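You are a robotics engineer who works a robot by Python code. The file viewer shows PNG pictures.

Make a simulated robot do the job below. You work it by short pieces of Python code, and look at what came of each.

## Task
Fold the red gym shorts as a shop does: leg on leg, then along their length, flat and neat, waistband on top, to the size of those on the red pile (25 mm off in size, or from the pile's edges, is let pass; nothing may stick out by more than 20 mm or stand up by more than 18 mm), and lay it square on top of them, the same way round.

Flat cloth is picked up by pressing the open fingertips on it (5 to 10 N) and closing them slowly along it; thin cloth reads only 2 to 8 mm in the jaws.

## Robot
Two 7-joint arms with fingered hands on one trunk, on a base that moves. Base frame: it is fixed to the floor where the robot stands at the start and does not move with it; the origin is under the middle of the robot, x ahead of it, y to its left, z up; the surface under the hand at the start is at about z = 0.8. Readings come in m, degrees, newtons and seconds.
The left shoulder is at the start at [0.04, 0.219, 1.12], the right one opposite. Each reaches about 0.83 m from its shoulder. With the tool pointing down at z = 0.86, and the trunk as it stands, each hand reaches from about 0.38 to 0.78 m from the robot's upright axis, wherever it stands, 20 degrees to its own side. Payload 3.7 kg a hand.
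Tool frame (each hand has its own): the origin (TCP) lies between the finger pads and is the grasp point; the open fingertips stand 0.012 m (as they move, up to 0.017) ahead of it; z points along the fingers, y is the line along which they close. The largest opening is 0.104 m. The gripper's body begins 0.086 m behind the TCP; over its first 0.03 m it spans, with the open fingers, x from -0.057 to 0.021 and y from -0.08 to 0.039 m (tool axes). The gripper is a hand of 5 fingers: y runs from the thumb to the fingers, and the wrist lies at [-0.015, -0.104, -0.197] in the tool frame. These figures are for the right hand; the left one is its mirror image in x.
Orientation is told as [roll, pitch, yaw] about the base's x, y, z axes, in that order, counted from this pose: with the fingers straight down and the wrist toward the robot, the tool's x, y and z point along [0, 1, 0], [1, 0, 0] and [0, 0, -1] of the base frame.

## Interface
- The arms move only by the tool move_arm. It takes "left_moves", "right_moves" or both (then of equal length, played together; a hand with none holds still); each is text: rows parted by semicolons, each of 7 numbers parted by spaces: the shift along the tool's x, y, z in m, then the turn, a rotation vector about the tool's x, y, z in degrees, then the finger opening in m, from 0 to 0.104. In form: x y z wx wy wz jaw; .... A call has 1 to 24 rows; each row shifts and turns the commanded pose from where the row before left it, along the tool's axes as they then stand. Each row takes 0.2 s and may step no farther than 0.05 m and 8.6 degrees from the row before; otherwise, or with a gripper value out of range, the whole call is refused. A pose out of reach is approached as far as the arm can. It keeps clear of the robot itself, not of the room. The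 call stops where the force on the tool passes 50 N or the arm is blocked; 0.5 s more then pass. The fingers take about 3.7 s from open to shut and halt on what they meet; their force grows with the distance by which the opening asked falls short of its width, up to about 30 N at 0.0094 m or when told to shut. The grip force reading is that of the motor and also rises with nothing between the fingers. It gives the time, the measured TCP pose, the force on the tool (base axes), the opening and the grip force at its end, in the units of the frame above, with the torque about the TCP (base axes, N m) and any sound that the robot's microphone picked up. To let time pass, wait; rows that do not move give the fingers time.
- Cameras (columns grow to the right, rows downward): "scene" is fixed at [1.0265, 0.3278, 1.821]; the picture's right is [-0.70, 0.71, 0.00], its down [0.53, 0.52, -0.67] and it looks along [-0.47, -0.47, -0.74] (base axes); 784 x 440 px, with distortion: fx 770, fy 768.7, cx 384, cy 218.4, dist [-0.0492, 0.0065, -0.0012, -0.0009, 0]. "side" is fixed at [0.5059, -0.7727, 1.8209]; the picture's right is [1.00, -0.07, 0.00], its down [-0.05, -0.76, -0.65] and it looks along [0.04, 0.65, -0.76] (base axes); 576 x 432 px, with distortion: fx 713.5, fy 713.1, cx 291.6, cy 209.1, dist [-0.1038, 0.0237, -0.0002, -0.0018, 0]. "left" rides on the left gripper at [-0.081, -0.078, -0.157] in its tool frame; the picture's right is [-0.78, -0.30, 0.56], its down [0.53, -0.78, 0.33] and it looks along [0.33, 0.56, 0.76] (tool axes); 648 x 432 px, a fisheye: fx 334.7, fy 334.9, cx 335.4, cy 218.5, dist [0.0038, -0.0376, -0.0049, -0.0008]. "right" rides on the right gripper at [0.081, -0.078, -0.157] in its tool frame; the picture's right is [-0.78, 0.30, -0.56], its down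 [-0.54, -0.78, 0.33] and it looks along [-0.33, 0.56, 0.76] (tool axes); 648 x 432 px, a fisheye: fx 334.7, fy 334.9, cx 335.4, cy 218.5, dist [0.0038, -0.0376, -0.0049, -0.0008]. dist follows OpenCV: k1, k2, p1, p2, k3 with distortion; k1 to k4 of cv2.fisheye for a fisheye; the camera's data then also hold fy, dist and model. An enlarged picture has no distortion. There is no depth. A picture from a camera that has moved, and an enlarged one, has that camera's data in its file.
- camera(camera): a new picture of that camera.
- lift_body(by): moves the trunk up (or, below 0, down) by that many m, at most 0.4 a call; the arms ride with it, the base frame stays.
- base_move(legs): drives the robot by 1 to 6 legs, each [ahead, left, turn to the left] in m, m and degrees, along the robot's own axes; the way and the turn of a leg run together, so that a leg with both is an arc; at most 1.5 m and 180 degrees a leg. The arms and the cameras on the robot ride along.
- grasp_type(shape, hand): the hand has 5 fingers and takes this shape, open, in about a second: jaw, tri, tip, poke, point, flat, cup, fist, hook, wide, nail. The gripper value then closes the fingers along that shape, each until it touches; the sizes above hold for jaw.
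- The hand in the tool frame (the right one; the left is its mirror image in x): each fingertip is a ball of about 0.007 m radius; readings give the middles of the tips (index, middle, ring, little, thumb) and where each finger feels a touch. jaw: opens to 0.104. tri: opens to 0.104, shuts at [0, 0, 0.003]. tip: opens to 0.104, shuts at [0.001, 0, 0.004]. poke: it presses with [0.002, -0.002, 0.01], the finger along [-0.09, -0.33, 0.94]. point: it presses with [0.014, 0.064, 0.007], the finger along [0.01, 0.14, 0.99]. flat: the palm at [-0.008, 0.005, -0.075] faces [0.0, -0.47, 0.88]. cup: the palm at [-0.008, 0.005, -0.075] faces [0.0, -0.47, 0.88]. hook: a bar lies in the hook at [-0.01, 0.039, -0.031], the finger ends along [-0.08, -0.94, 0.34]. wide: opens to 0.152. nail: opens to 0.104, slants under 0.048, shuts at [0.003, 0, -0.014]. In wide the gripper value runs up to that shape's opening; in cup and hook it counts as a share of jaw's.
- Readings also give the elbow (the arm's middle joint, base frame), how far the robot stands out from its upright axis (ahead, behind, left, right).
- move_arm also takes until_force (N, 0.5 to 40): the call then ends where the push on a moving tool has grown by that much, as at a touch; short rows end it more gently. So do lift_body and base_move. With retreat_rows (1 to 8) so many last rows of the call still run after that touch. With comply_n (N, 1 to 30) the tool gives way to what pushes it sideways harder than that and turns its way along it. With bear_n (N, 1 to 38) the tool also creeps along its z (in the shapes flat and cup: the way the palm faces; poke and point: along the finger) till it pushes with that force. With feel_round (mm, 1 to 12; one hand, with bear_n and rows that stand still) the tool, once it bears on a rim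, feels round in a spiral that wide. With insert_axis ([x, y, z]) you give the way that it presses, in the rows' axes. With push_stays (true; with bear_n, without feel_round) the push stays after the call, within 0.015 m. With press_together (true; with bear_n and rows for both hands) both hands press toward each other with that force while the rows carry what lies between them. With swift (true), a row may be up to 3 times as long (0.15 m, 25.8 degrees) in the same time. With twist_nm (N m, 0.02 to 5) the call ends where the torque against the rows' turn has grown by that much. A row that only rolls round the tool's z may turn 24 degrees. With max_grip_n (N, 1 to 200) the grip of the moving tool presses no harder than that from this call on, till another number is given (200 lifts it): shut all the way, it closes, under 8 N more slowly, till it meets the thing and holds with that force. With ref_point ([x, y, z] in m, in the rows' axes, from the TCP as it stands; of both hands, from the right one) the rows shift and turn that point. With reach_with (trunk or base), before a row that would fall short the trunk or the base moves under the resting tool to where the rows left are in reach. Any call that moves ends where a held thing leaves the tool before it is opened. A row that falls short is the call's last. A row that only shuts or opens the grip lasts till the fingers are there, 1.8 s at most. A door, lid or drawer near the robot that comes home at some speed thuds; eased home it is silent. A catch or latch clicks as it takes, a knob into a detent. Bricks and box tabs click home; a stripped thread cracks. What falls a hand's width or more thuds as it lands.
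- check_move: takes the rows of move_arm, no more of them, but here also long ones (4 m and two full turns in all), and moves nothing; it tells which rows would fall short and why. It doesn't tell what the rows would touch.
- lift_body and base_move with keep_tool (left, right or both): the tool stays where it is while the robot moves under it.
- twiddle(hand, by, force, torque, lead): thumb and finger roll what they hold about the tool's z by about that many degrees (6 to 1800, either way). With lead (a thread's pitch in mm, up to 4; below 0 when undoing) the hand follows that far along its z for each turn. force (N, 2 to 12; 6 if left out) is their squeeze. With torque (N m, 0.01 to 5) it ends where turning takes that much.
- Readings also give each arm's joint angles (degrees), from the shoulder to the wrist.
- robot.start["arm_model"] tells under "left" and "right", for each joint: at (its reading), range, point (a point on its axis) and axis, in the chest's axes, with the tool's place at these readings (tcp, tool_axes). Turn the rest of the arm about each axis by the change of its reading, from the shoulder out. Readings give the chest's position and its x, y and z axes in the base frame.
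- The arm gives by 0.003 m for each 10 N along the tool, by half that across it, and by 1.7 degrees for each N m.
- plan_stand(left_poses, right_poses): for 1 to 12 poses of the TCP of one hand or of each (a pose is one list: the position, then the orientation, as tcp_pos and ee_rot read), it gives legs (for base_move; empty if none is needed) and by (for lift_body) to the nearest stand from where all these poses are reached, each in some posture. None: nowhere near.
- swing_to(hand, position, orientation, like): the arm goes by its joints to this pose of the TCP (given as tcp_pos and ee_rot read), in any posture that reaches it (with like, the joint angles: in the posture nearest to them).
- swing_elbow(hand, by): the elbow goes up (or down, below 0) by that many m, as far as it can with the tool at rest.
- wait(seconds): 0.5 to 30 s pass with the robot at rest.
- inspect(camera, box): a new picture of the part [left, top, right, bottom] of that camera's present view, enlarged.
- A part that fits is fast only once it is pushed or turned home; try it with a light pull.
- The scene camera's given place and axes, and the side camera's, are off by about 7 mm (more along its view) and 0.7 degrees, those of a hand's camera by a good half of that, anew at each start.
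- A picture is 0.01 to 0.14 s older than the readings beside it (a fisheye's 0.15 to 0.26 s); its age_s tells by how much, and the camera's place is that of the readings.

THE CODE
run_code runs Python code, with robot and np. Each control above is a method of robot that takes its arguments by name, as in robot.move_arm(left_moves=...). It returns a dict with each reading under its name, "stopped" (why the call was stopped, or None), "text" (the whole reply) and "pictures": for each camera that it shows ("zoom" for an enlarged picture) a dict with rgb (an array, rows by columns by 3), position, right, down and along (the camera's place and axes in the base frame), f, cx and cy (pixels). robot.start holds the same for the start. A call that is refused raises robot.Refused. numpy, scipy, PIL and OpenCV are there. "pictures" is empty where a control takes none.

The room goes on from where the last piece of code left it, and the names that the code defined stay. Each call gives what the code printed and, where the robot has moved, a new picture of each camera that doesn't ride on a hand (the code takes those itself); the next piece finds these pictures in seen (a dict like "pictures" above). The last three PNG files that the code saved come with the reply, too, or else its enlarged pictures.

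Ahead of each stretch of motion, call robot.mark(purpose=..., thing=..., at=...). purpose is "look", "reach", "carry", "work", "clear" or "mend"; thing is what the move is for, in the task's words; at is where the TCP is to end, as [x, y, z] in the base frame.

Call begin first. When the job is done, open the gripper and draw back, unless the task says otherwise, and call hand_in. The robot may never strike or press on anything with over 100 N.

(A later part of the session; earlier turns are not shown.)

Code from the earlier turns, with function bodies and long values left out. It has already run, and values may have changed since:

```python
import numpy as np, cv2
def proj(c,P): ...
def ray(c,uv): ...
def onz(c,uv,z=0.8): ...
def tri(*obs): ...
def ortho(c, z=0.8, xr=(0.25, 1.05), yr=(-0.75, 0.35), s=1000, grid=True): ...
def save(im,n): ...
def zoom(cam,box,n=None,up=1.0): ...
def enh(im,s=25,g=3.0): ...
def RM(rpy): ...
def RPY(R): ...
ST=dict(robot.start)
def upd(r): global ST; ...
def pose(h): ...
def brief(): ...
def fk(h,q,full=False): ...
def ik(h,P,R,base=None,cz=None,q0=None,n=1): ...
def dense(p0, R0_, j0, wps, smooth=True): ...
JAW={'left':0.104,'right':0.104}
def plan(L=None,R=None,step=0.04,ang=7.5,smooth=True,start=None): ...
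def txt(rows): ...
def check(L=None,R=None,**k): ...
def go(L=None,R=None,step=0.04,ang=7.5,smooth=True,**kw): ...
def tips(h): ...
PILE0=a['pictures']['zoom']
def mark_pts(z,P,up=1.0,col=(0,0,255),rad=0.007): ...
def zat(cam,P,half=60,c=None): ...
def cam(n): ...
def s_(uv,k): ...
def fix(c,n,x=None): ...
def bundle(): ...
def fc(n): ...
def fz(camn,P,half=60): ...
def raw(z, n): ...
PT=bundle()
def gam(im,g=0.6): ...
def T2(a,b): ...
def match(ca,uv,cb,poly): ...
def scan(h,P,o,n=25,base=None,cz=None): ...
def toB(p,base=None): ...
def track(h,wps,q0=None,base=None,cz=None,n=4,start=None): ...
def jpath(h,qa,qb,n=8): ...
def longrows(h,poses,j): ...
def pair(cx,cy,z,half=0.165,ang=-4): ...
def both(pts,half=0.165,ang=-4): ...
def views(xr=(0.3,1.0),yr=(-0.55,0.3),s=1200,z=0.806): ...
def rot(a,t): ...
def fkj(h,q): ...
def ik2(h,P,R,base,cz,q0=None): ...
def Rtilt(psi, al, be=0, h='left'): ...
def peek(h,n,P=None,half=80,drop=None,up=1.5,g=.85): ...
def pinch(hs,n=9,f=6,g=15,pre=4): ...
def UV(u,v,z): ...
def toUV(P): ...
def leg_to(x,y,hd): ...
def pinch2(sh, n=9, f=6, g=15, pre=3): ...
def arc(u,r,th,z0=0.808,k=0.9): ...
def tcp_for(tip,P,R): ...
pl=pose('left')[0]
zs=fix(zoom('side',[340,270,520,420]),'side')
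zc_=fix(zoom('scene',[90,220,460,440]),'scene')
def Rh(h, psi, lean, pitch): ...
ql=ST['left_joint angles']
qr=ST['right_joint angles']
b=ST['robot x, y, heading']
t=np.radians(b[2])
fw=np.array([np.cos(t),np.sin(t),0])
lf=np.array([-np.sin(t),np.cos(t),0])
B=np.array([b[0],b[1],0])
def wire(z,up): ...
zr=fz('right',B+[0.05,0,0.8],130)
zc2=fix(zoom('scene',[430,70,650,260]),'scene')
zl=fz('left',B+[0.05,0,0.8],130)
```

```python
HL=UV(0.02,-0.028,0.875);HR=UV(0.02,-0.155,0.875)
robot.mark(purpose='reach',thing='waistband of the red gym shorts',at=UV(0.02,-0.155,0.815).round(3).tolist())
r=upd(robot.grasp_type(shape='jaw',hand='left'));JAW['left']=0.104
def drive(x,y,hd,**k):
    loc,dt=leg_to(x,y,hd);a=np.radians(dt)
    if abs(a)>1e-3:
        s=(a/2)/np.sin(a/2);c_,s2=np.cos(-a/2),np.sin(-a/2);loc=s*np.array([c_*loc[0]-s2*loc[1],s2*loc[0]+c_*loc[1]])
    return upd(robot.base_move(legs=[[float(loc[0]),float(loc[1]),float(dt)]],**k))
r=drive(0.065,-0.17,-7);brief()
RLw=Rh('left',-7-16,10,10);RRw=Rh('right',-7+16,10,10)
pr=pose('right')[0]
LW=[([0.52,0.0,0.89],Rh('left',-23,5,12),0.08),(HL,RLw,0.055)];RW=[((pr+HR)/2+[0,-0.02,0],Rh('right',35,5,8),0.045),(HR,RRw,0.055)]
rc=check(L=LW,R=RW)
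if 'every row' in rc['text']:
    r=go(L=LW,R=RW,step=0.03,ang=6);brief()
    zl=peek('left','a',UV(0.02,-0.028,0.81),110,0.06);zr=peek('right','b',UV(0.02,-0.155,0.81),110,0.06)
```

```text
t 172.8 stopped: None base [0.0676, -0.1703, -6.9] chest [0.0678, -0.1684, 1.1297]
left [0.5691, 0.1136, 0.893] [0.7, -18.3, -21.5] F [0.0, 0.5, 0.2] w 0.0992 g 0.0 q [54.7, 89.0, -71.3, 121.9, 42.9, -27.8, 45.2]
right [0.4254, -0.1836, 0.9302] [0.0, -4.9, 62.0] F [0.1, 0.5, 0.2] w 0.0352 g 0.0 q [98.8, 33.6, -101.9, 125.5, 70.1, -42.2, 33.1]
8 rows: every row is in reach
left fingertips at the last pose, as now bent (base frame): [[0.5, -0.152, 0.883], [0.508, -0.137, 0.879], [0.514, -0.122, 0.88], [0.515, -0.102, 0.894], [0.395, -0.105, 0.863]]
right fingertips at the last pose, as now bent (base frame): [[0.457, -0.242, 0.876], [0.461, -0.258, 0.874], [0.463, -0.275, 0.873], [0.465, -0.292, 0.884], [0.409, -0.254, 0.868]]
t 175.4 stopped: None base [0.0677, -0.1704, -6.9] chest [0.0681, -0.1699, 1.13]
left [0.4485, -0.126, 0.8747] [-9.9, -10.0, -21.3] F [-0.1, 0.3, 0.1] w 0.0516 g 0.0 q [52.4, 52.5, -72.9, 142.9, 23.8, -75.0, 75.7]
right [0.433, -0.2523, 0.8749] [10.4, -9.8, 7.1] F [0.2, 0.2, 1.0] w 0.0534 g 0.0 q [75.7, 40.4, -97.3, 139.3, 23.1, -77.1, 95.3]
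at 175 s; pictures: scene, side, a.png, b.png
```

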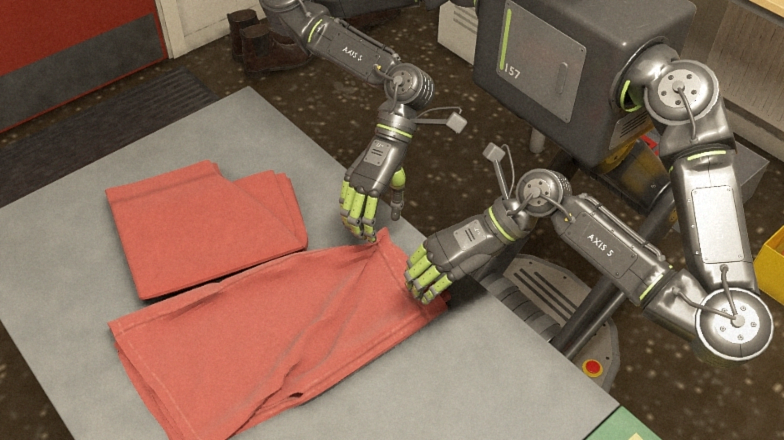

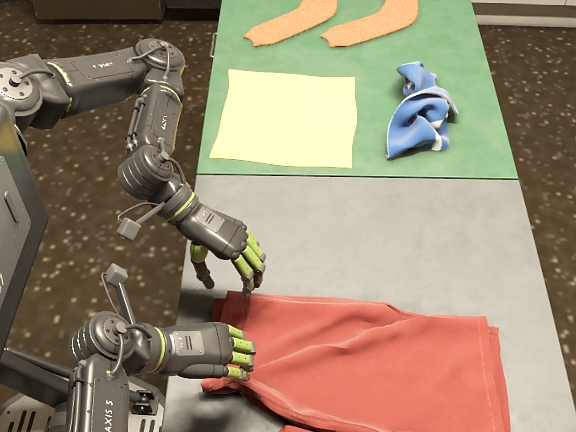

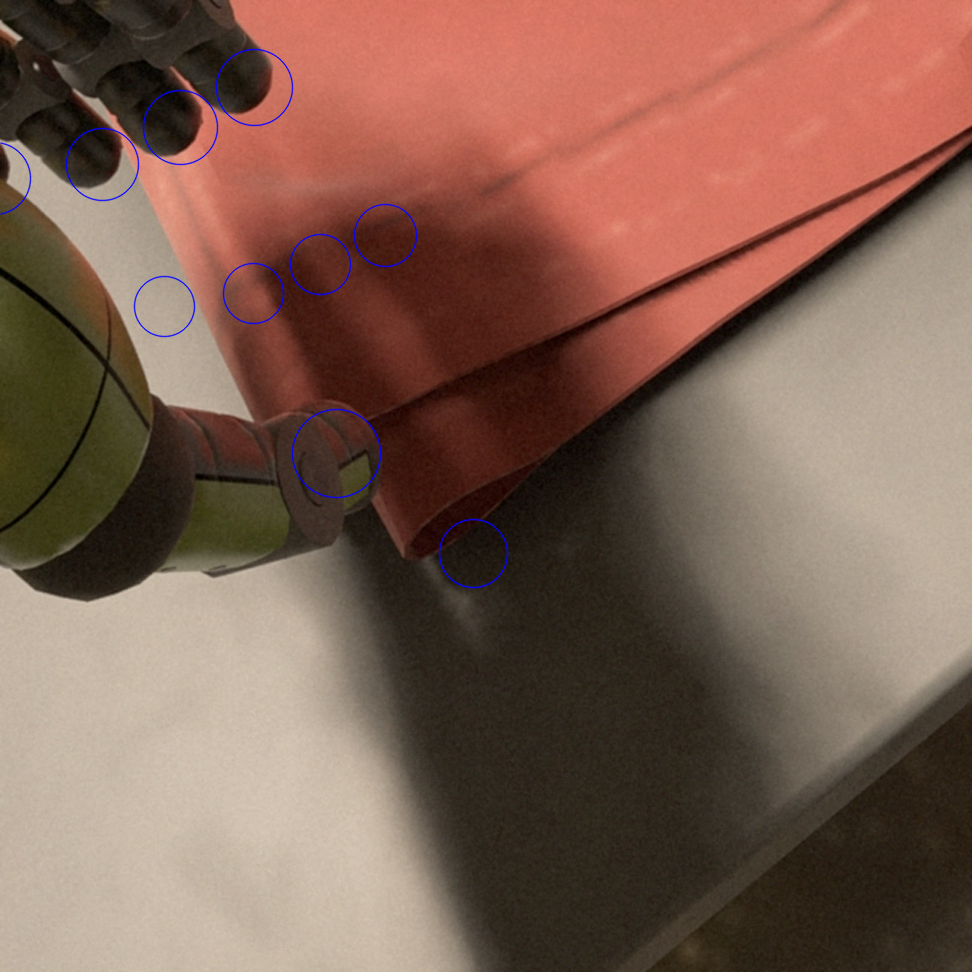

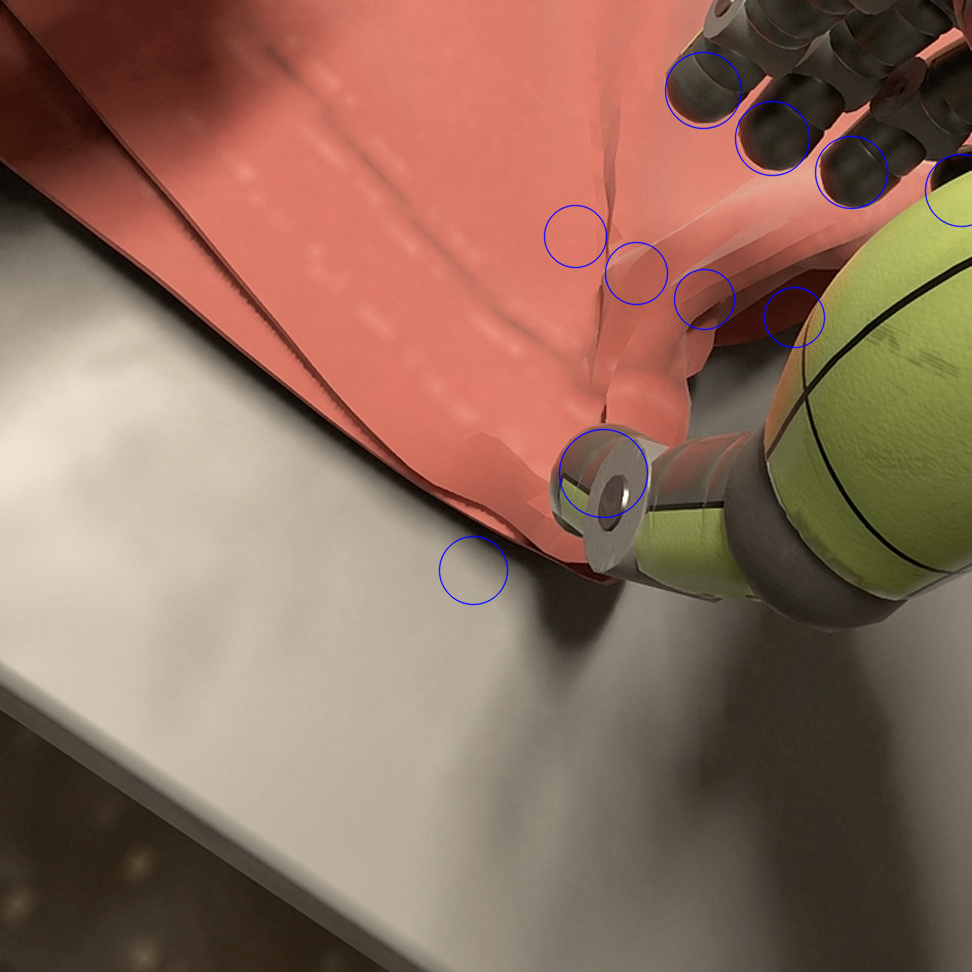

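```python
for n,z,pts in[('left',zl,[(408,556),(540,462),(700,345),(375,420),(600,315),(490,190),(240,380)]),('right',zr,[(440,497),(520,540),(610,583),(250,340),(530,335),(690,400),(300,350)])]:
    print(n,[toUV(onz(z,s_(uv,1.5),0.809)).tolist() for uv in pts])
    print([toUV(p).tolist() for p in tips(n)],(tips(n)[:,2]-pose(n)[0][2]).round(4))
```

```text
left [[-0.005, -0.011], [-0.006, -0.042], [-0.007, -0.078], [0.021, -0.019], [0.009, -0.068], [0.048, -0.067], [0.049, 0.002]]
[[0.049, -0.044], [0.056, -0.028], [0.061, -0.011], [0.066, 0.005], [-0.011, -0.022]] [ 0.0031 -0.0002  0.0005  0.0101 -0.0082]
right [[-0.007, -0.151], [-0.004, -0.168], [-0.0, -0.187], [-0.006, -0.105], [0.031, -0.147], [0.042, -0.183], [-0.002, -0.113]]
[[0.051, -0.142], [0.056, -0.157], [0.061, -0.174], [0.065, -0.191], [-0.013, -0.164]] [ 0.0028 -0.0006  0.      0.0103 -0.0085]
at 175 s; pictures: none, as the robot has not moved
```

```python
RLw=Rh('left',-7-15,9,4);RRw=Rh('right',-7+15,9,4)
JAW['left']=0.052;JAW['right']=0.053
r=go(L=[(UV(0.019,-0.027,0.845),RLw,0.06),(UV(0.019,-0.027,0.818),None,0.06)],R=[(UV(0.015,-0.155,0.845),RRw,0.053),(UV(0.015,-0.155,0.818),None,0.053)],step=0.012);brief()
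r=pinch2({'left':0.022,'right':0.019},n=12,f=6,g=16);brief();print(ST['left_fingertips'],ST['right_fingertips'])
zl=peek('left','a',None,110,g=.7);zr=peek('right','b',None,110,g=.7)
```

```text
t 176.9 stopped: None base [0.0677, -0.1704, -6.9] chest [0.0682, -0.1699, 1.1301]
left [0.4473, -0.124, 0.8181] [-9.1, -3.8, -21.3] F [0.1, 0.4, 0.5] w 0.0596 g 0.1 q [48.2, 50.6, -75.9, 135.9, 23.2, -71.8, 73.6]
right [0.4288, -0.2505, 0.8185] [8.9, -4.4, 7.3] F [0.5, -0.4, 2.3] w 0.0526 g 0.1 q [71.2, 38.0, -101.2, 133.1, 21.6, -74.3, 94.6]
t 180.8 stopped: None base [0.0677, -0.1704, -6.9] chest [0.0672, -0.1699, 1.1302]
left [0.4671, -0.1347, 0.8134] [-9.1, -4.1, -21.4] F [-0.6, 0.5, 6.3] w 0.0126 g 15.8 q [49.0, 48.0, -75.3, 131.3, 24.1, -70.2, 71.8]
right [0.4474, -0.247, 0.8158] [8.9, -4.4, 7.4] F [0.1, -0.1, 5.5] w 0.0096 g 15.5 q [71.4, 36.8, -100.2, 129.1, 23.2, -71.8, 92.7]
[[-0.007, 0.0125, 0.0039], [0.0112, 0.0131, 0.0022], [0.028, 0.0115, 0.0004], [0.043, 0.0116, -0.0126], [-0.0022, -0.0032, 0.0002]] [[0.0065, 0.011, 0.0037], [-0.0104, 0.0126, 0.0031], [-0.0266, 0.0088, 0.001], [-0.0436, 0.0097, -0.011], [0.0023, -0.006, 0.0006]]
at 181 s; pictures: scene, side, a.png, b.png
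```

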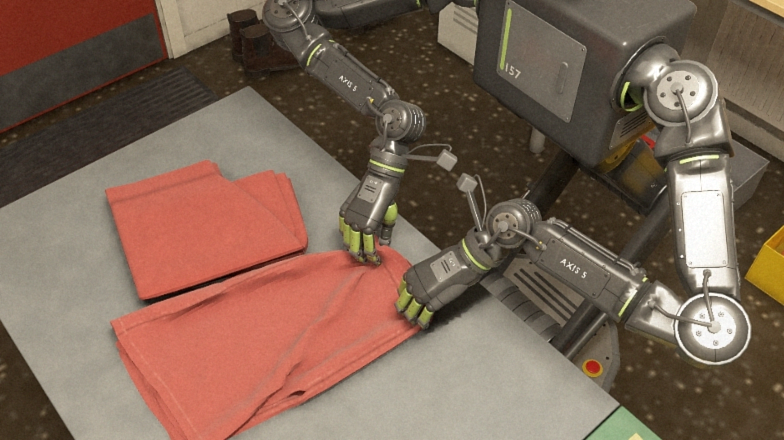

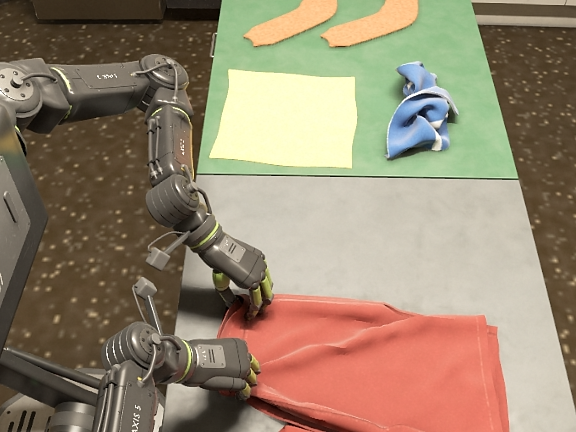

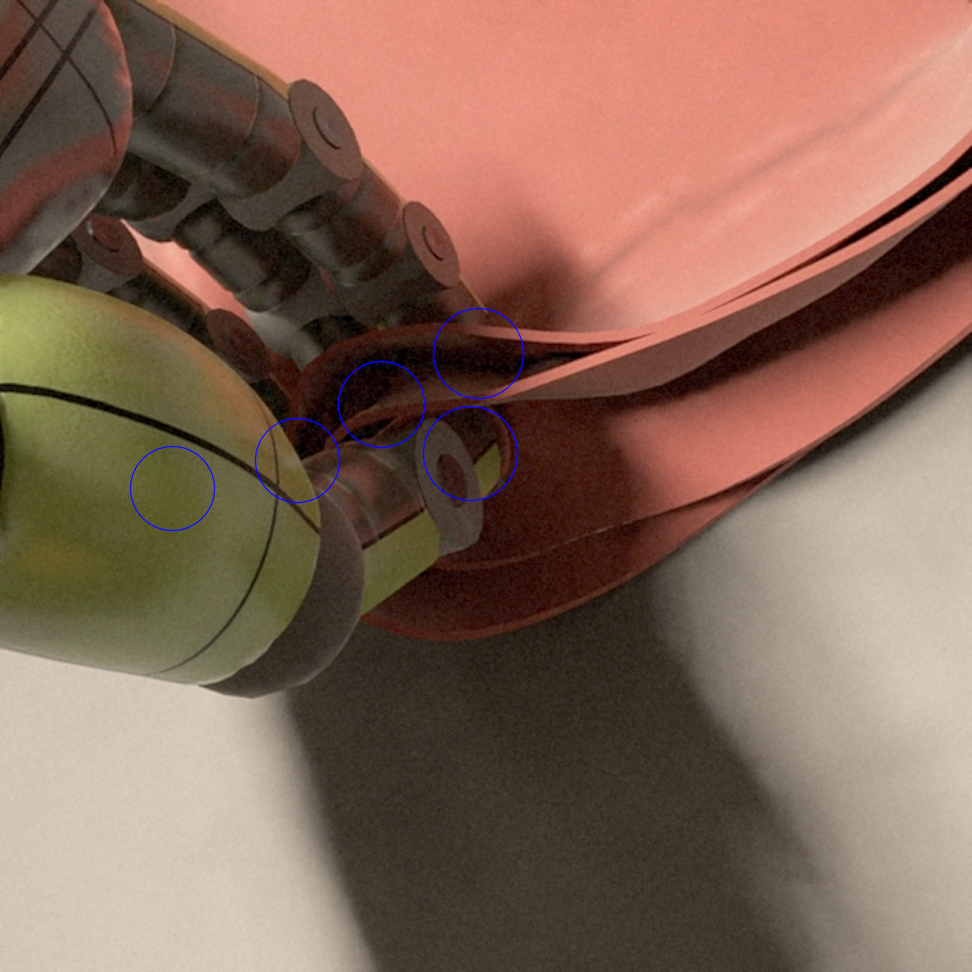

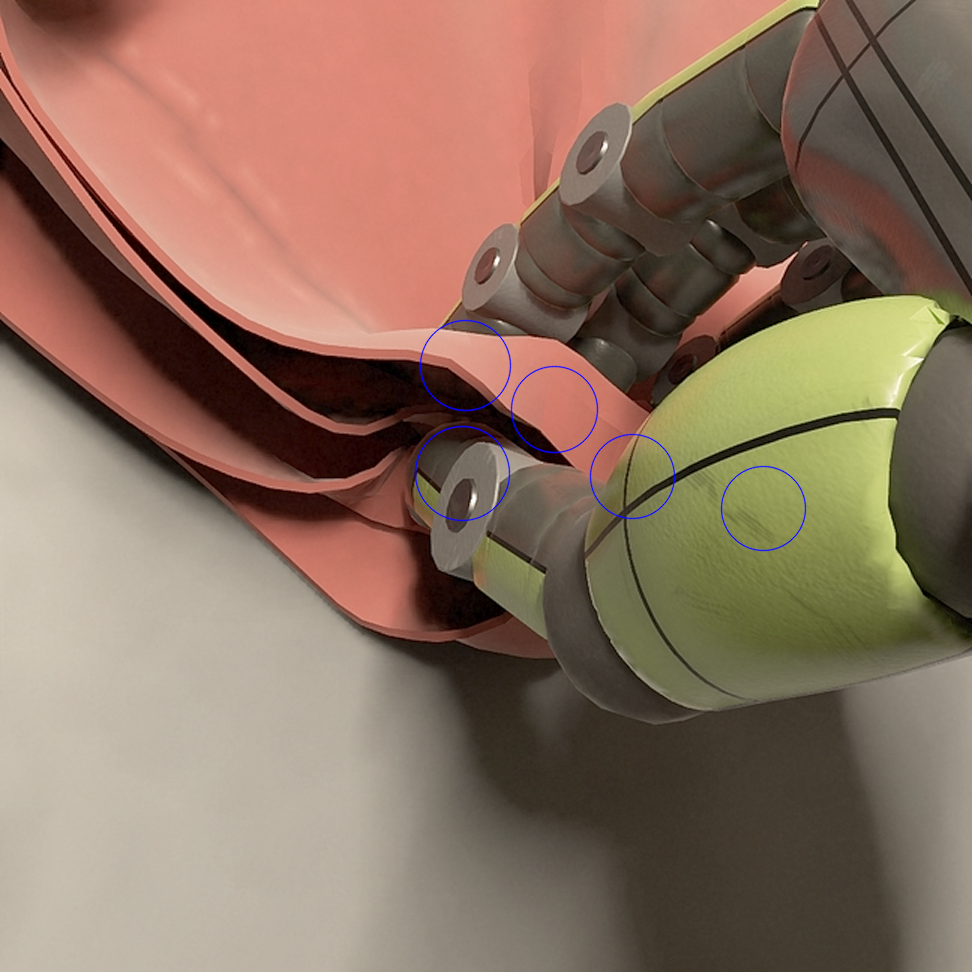

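```python
uL,vL=toUV(pose('left')[0]);uR,vR=toUV(pose('right')[0]);print(uL,vL,uR,vR)
robot.mark(purpose='work',thing='red gym shorts (fold along their length)',at=UV(0.505,-0.153,0.835).round(3).tolist())
LW=[(UV(uL+0.004,vL+0.003,0.838),None,None),(UV(uL+0.03,vL+0.008,0.885),None,None)]
RW=[(UV(uR+0.004,vR-0.002,0.840),None,None),(UV(uR+0.03,vR-0.005,0.885),None,None)]
r=go(L=LW,R=RW,step=0.012);brief()
zl=peek('left','a',None,130,g=.7);zr=peek('right','b',None,130,g=.7)
```

```text
0.04 -0.035 0.034 -0.149
t 183.7 stopped: None base [0.0677, -0.1704, -6.9] chest [0.0687, -0.1702, 1.1307]
left [0.4994, -0.1285, 0.8813] [-9.1, -3.7, -21.4] F [0.0, -1.1, -0.4] w 0.01 g 15.8 q [58.4, 48.5, -68.6, 130.6, 39.6, -74.3, 66.5]
right [0.4784, -0.2557, 0.8826] [9.0, -4.2, 7.2] F [0.4, 1.0, 0.6] w 0.0064 g 15.9 q [80.9, 38.3, -94.2, 128.4, 38.1, -71.6, 87.1]
at 184 s; pictures: scene, side, a.png, b.png
```

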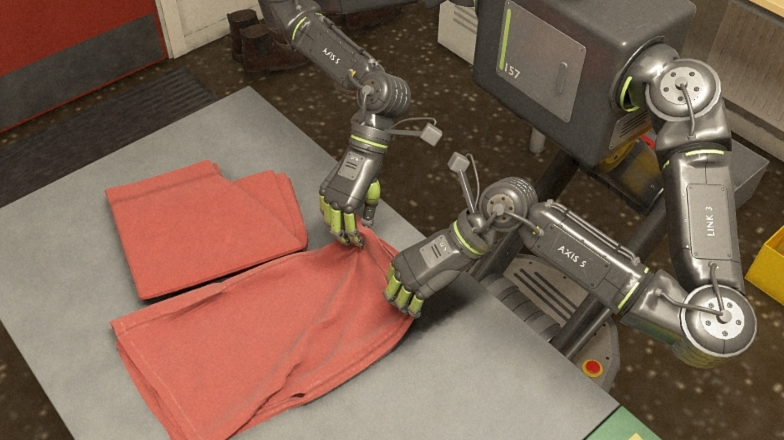

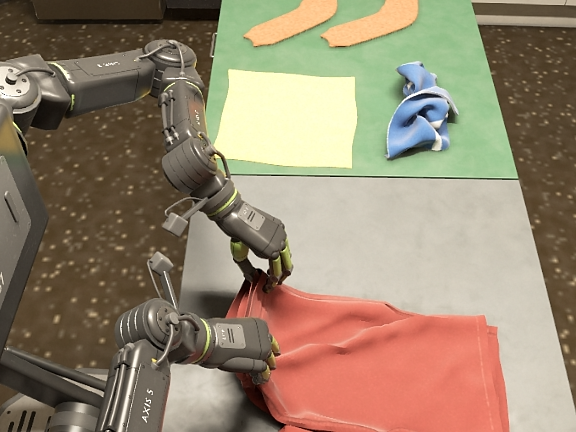

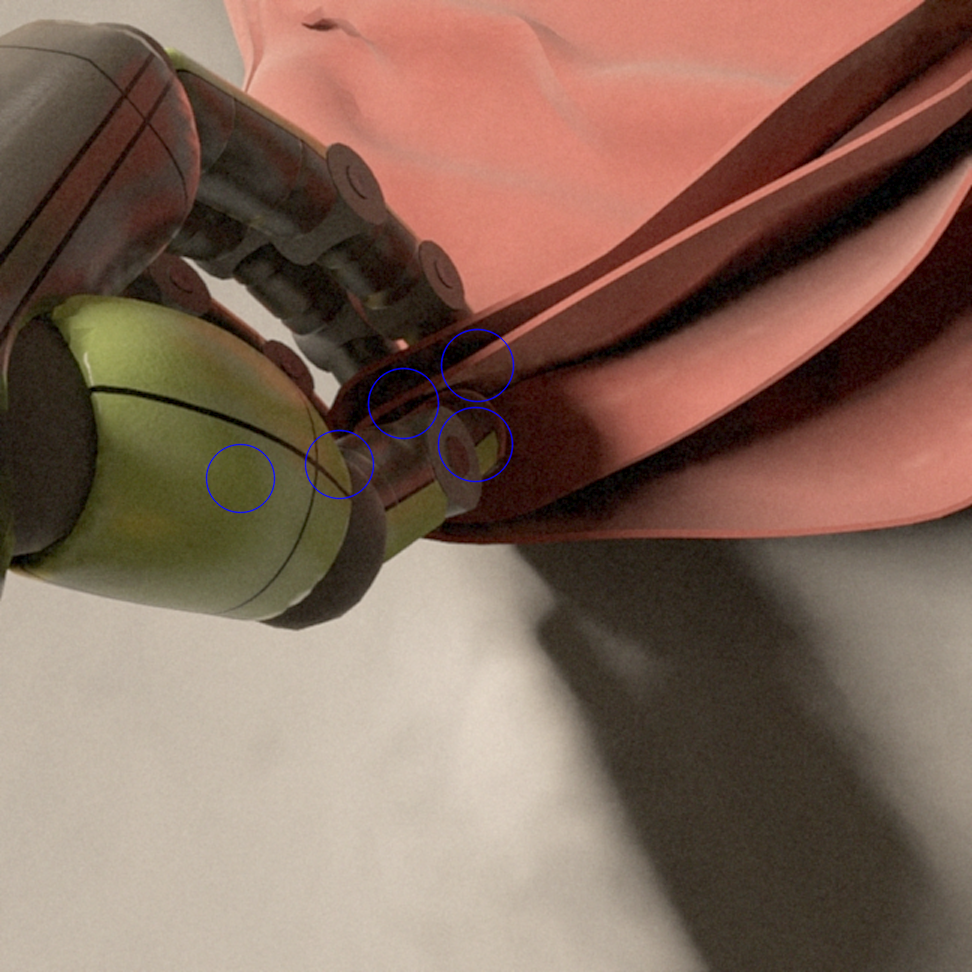

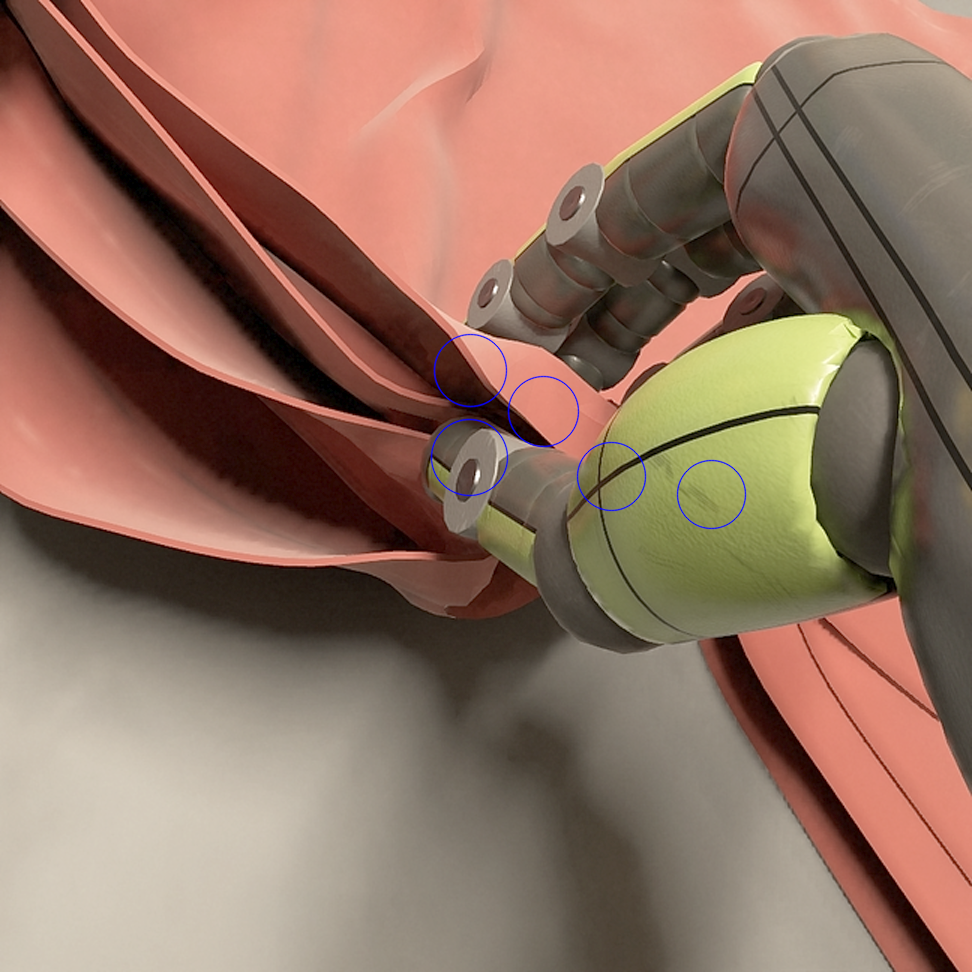

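```python
vL,vR=-0.028,-0.152
pts=[(0.125,0.93),(0.195,0.99),(0.265,1.032)]
LW=[(UV(u+0.003,vL,z),None,None) for u,z in pts];RW=[(UV(u-0.003,vR,z),None,None) for u,z in pts]
r=go(L=LW,R=RW,step=0.024);brief()
zl=peek('left','a',pose('left')[0]+[0,-0.05,-0.05],150,g=.7);zr=peek('right','b',pose('right')[0]+[0,0.03,-0.05],150,g=.7)
zc_=fix(zoom('scene',[90,150,460,440]),'scene');save(enh(cv2.resize(zc_['rgb'],None,fx=1.8,fy=1.8),g=1.2),'c')
```

```text
t 186.6 stopped: None base [0.0677, -0.1704, -6.9] chest [0.0701, -0.1706, 1.1306]
left [0.694, -0.154, 1.0331] [-9.3, -4.0, -21.5] F [-0.3, -0.3, -1.0] w 0.0076 g 16.5 q [82.7, 29.3, -61.2, 82.5, 63.3, -75.1, 36.4]
right [0.674, -0.2759, 1.0315] [8.8, -4.0, 7.6] F [-0.1, 0.2, 0.3] w 0.0064 g 16.2 q [96.0, 24.6, -82.9, 80.6, 71.2, -64.7, 47.7]
at 187 s; pictures: scene, side, a.png, b.png, c.png
```

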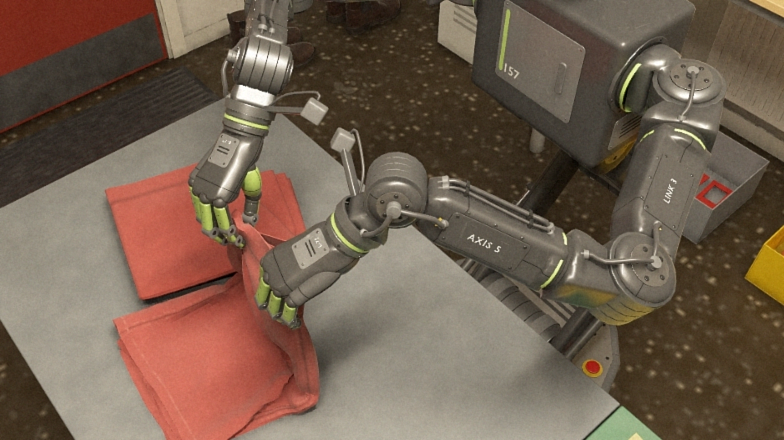

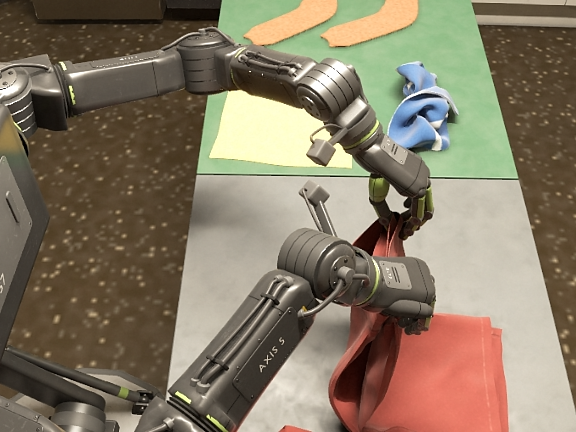

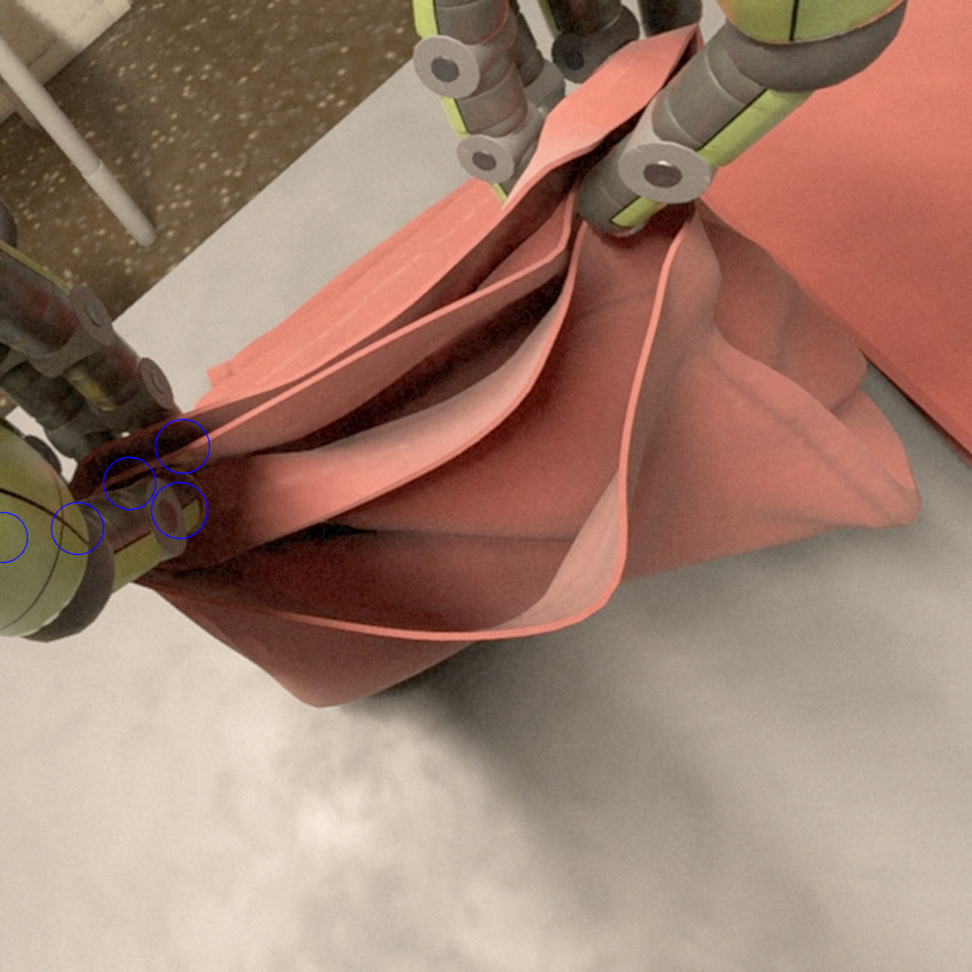

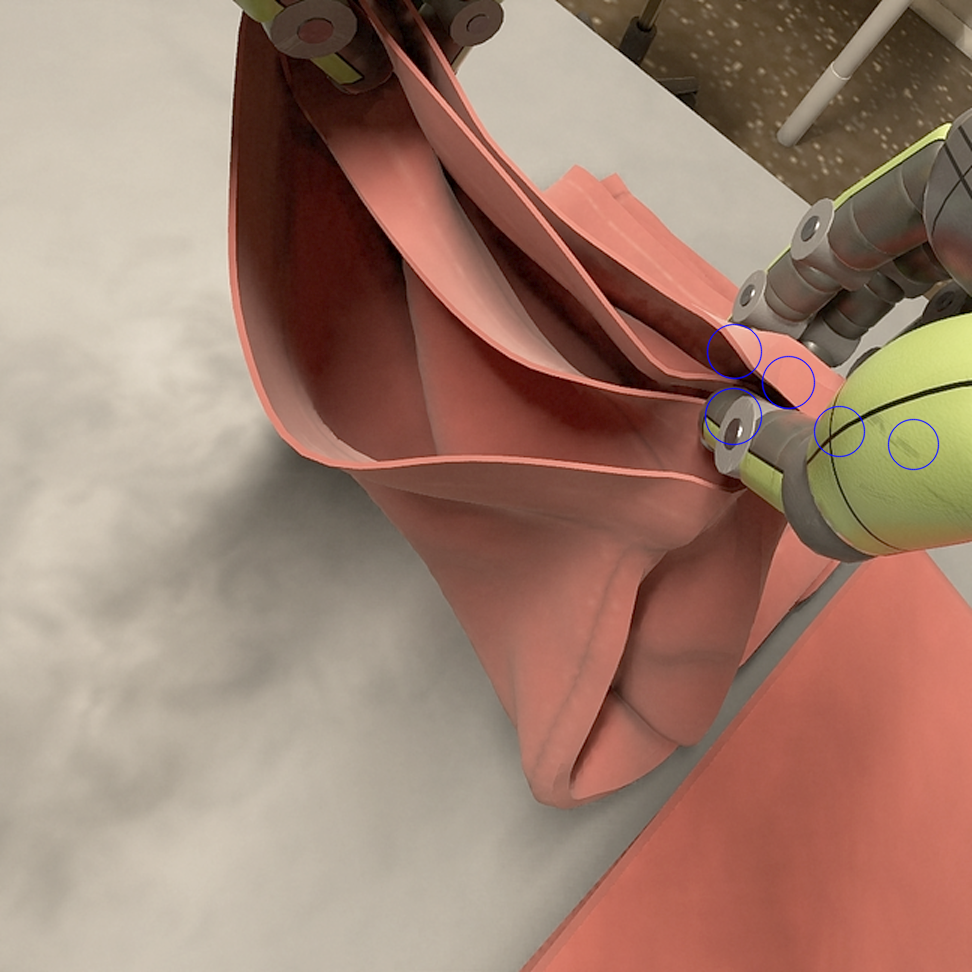

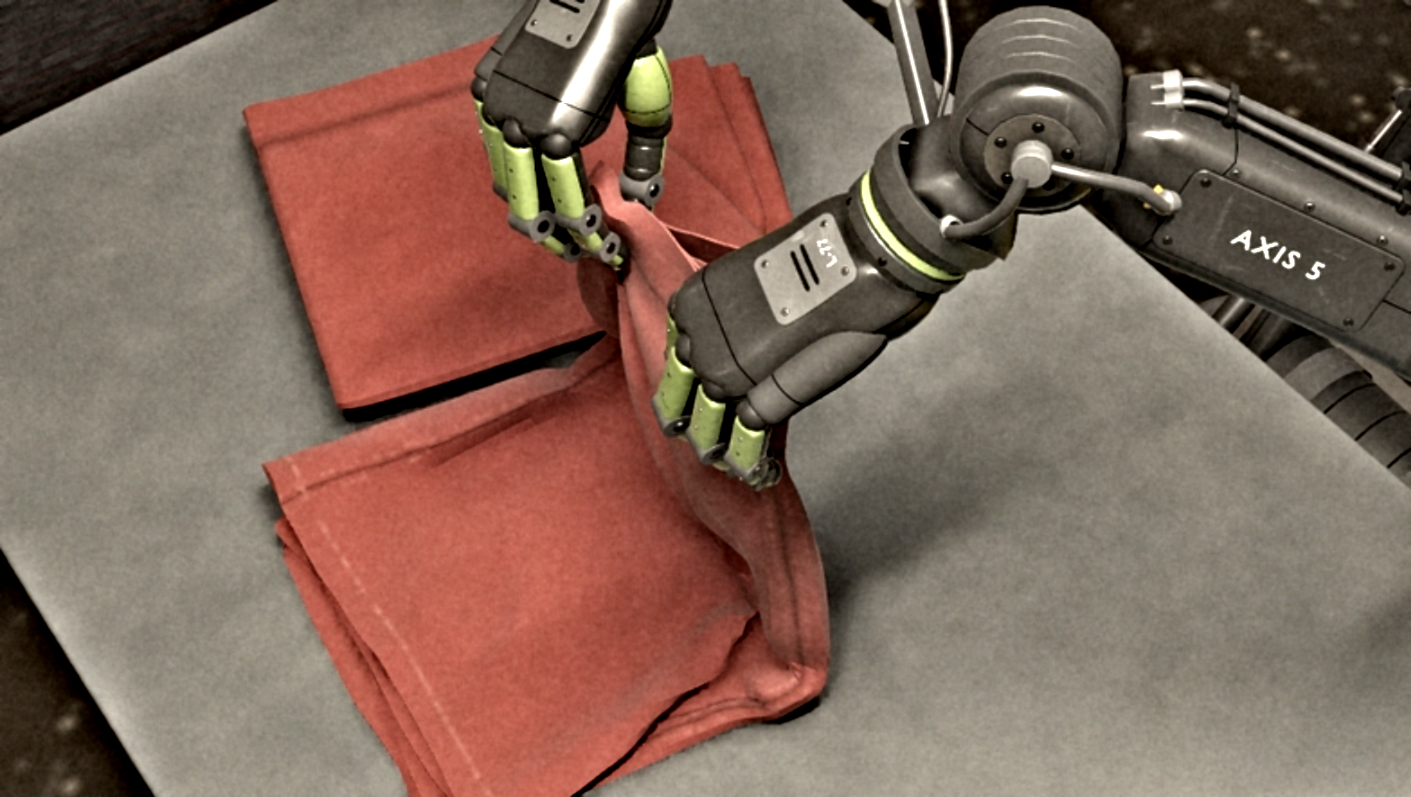

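```python
import inspect as _i
print(brief())
a=fc('scene'); b=fc('side')
save(a['rgb'],'a'); save(b['rgb'],'b')
```

```text
t 186.6 stopped: None base [0.0677, -0.1704, -6.9] chest [0.0701, -0.1706, 1.1306]
left [0.694, -0.154, 1.0331] [-9.3, -4.0, -21.5] F [-0.3, -0.3, -1.0] w 0.0076 g 16.5 q [82.7, 29.3, -61.2, 82.5, 63.3, -75.1, 36.4]
right [0.674, -0.2759, 1.0315] [8.8, -4.0, 7.6] F [-0.1, 0.2, 0.3] w 0.0064 g 16.2 q [96.0, 24.6, -82.9, 80.6, 71.2, -64.7, 47.7]
None
at 187 s; pictures: a.png, b.png
```

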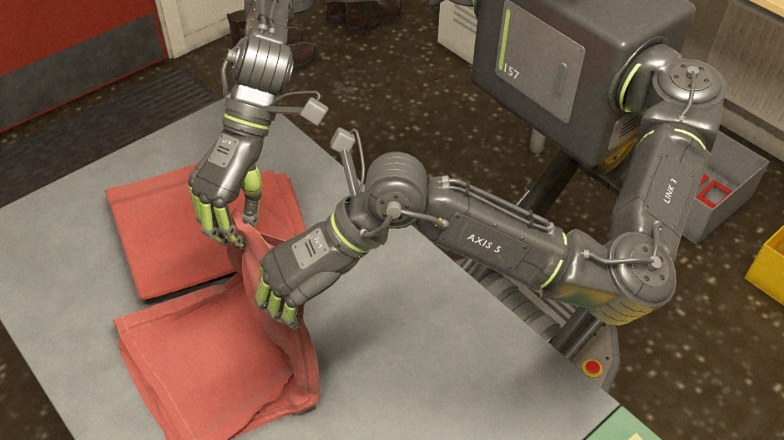

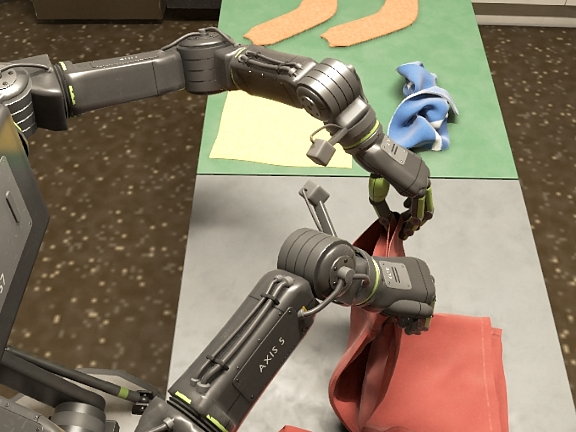

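```python
save(PILE0['rgb'],'a')
print(PT)
print(Rh('left',-22,9,4), RPY(Rh('left',-22,9,4)))
for h,v,psi in (('left',-0.028,-22),('right',-0.152,8)):
    for bx in (0.18,0.22,0.26):
        q=np.array(ST[h]['joints'] if 'joints' in ST.get(h,{}) else [0]*7) if isinstance(ST.get(h),dict) else None
        try:
            print(h,bx, ik2(h,UV(0.505,v,0.835),Rh(h,psi,9,0),(bx,-0.17,-7),1.13))
        except Exception as e:
            print('err',e)
print(ST.keys())
z=fz('scene',UV(0.3,-0.14,0.88),130); save(z['rgb'],'b')
```

```text
{'flap': array([ 0.76005854, -0.12661398,  0.81019496]), 'hemB': array([ 0.53651179, -0.22773868,  0.80860035]), 'hemC': array([ 0.58712878, -0.0850335 ,  0.80498158]), 'top': array([ 0.61989247, -0.08509271,  0.88877064]), 'pFL': array([ 0.78158521, -0.44580216,  0.82823618]), 'pFR': array([ 0.6891257 , -0.6968378 ,  0.82346115]), 'pNL': array([ 0.52734449, -0.34538543,  0.82466302]), 'leg1': array([ 0.44313191, -0.52562578,  0.82061761]), 'leg2': array([ 0.43048989, -0.50606253,  0.81858409]), 'leg3': array([ 0.4237259 , -0.50216358,  0.80325316]), 'tNL': array([0.38685868, 0.19208863, 0.79715495]), 'tFL': array([1.01475407, 0.13813184, 0.79858775])}
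[[ 0.36999456  0.92901311  0.00621844]
 [ 0.91576868 -0.36357635 -0.17082143]
 [-0.15643447  0.06889766 -0.98528238]] [ -9.02161606  -3.95067468 -21.37326856]
left 0.18 (np.float64(15.2), array([ 77.,  -2., -55.,  12.,  64., -45.,  -5.]), np.float64(0.213))
left 0.22 (np.float64(0.1), array([ 71.,   7., -58.,  36.,  58., -53.,  10.]), np.float64(0.221))
left 0.26 (np.float64(0.3), array([ 65.,  15., -59.,  57.,  52., -58.,  23.]), np.float64(0.23))
right 0.18 (np.float64(18.5), array([ 77.,  -5., -57.,  12.,  64., -43.,  -1.]), np.float64(0.209))
right 0.22 (np.float64(0.2), array([ 72.,   5., -60.,  33.,  59., -51.,  11.]), np.float64(0.217))
right 0.26 (np.float64(0.3), array([ 66.,  14., -61.,  56.,  53., -57.,  25.]), np.float64(0.228))
dict_keys(['stopped', 'text', 'clock', 'left_tcp_pos', 'left_ee_rot', 'left_ft_force', 'left_ft_torque', 'left_gripper_width', 'left_finger_force', 'left_shape', 'left_fingertips', 'left_joint angles', 'left_elbow', 'right_tcp_pos', 'right_ee_rot', 'right_ft_force', 'right_ft_torque', 'right_gripper_width', 'right_finger_force', 'right_shape', 'right_fingertips', 'right_joint angles', 'right_elbow', 'trunk travel left (down, up)', 'robot x, y, heading', 'stands out', 'chest position', 'chest axes', 'pictures', 'arm_model', "left joints allow a turn about the tool's z of", 'stopped in row 4 (left hand)', 'left_mean force', 'right_mean force', "right joints allow a turn about the tool's z of", 'right hand out of reach, approached as far as the arm can', 'right_touch'])
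at 187 s; pictures: a.png, b.png
```

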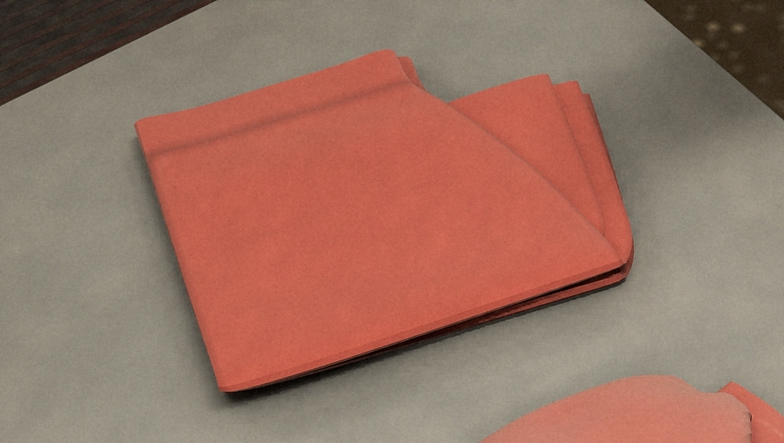

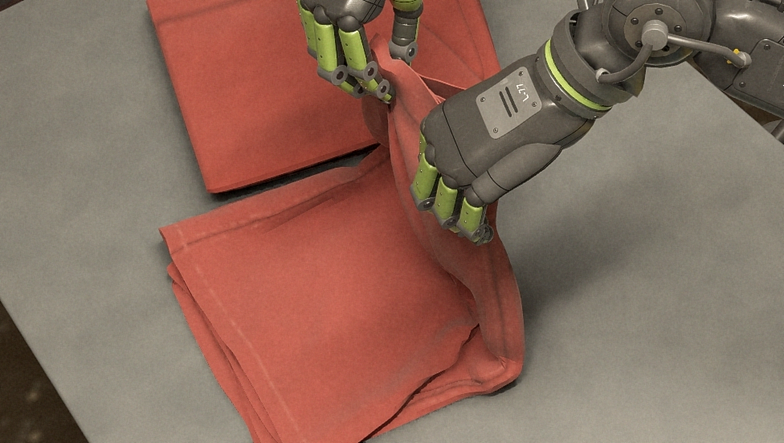

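```python
robot.mark(purpose='work',thing='red gym shorts: fold along their length',at=[float(x) for x in UV(0.505,-0.09,0.835)])
r=drive(0.25,-0.17,-7,keep_tool='both')
print(brief())
for h in ('left','right'): print(h, toUV(pose(h)[0]))
```

```text
t 191.7 stopped: None base [0.2484, -0.1695, -7.1] chest [0.2501, -0.1708, 1.1302]
left [0.6938, -0.1547, 1.0326] [-9.2, -4.0, -21.6] F [-0.1, -0.2, -0.5] w 0.0076 g 15.8 q [80.1, 39.9, -59.6, 125.2, 62.6, -89.6, 65.8]
right [0.672, -0.277, 1.0318] [8.9, -4.1, 7.3] F [0.2, 0.1, 0.1] w 0.0064 g 16.0 q [99.6, 41.3, -82.1, 125.4, 67.5, -76.5, 75.8]
None
left [ 0.267 -0.028]
right [ 0.26  -0.152]
at 192 s; pictures: scene, side
```

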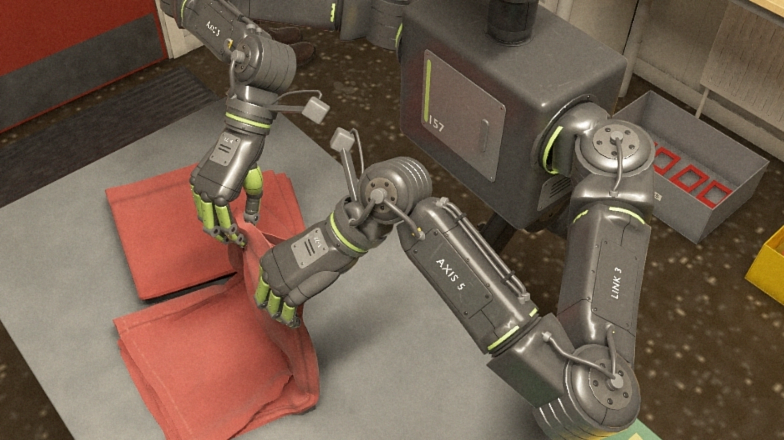

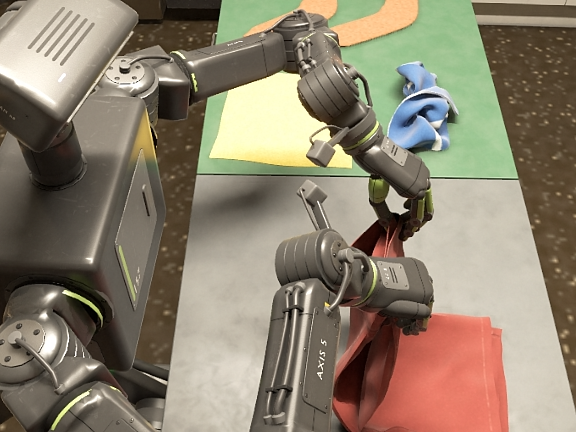

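```python
c=fc('scene')
print('hinge now', toUV(onz(c,(318,405),0.81)), toUV(onz(c,(283,417),0.803)))
Ls=[(UV(0.345,-0.028,0.978),Rh('left',-22,9,3),None),(UV(0.43,-0.028,0.905),Rh('left',-22,9,2),None)]
Rs=[(UV(0.341,-0.152,0.978),Rh('right',8,9,3),None),(UV(0.427,-0.152,0.905),Rh('right',8,9,2),None)]
print(check(L=Ls,R=Rs))
r=go(L=Ls,R=Rs,step=0.02)
print(brief())
z=fz('scene',UV(0.38,-0.12,0.84),140); save(z['rgb'],'a')
z=fz('side',UV(0.38,-0.08,0.86),110); save(z['rgb'],'b')
```

```text
hinge now [0.271 0.01 ] [ 0.319 -0.008]
6 rows: every row is in reach
left fingertips at the last pose, as now bent (base frame): [[0.865, -0.185, 0.903], [0.871, -0.169, 0.901], [0.873, -0.151, 0.901], [0.88, -0.136, 0.911], [0.852, -0.175, 0.905]]
right fingertips at the last pose, as now bent (base frame): [[0.848, -0.288, 0.902], [0.851, -0.305, 0.9], [0.847, -0.323, 0.901], [0.851, -0.339, 0.91], [0.832, -0.295, 0.904]]
{'stopped': None, 'text': 'every row is in reach\nleft fingertips at the last pose, as now bent (base frame): [[0.865, -0.185, 0.903], [0.871, -0.169, 0.901], [0.873, -0.151, 0.901], [0.88, -0.136, 0.911], [0.852, -0.175, 0.905]]\nright fingertips at the last pose, as now bent (base frame): [[0.848, -0.288, 0.902], [0.851, -0.305, 0.9], [0.847, -0.323, 0.901], [0.851, -0.339, 0.91], [0.832, -0.295, 0.904]]', 'every row is in reach': '', 'left fingertips at the last pose, as now bent (base frame)': [[0.865, -0.185, 0.903], [0.871, -0.169, 0.901], [0.873, -0.151, 0.901], [0.88, -0.136, 0.911], [0.852, -0.175, 0.905]], 'right fingertips at the last pose, as now bent (base frame)': [[0.848, -0.288, 0.902], [0.851, -0.305, 0.9], [0.847, -0.323, 0.901], [0.851, -0.339, 0.91], [0.832, -0.295, 0.904]], 'pictures': {}}
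t 194.7 stopped: None base [0.2483, -0.1695, -7.1] chest [0.2513, -0.1705, 1.1298]
left [0.8553, -0.1741, 0.9057] [-9.0, -2.1, -21.8] F [-0.3, -0.1, -0.2] w 0.0076 g 16.0 q [70.2, 29.5, -66.3, 86.9, 53.5, -66.1, 42.2]
right [0.8377, -0.2969, 0.9045] [8.9, -2.1, 7.8] F [-0.1, 0.2, 0.1] w 0.0064 g 16.5 q [84.9, 29.5, -88.9, 86.2, 61.9, -54.8, 52.5]
None
at 195 s; pictures: scene, side, a.png, b.png
```

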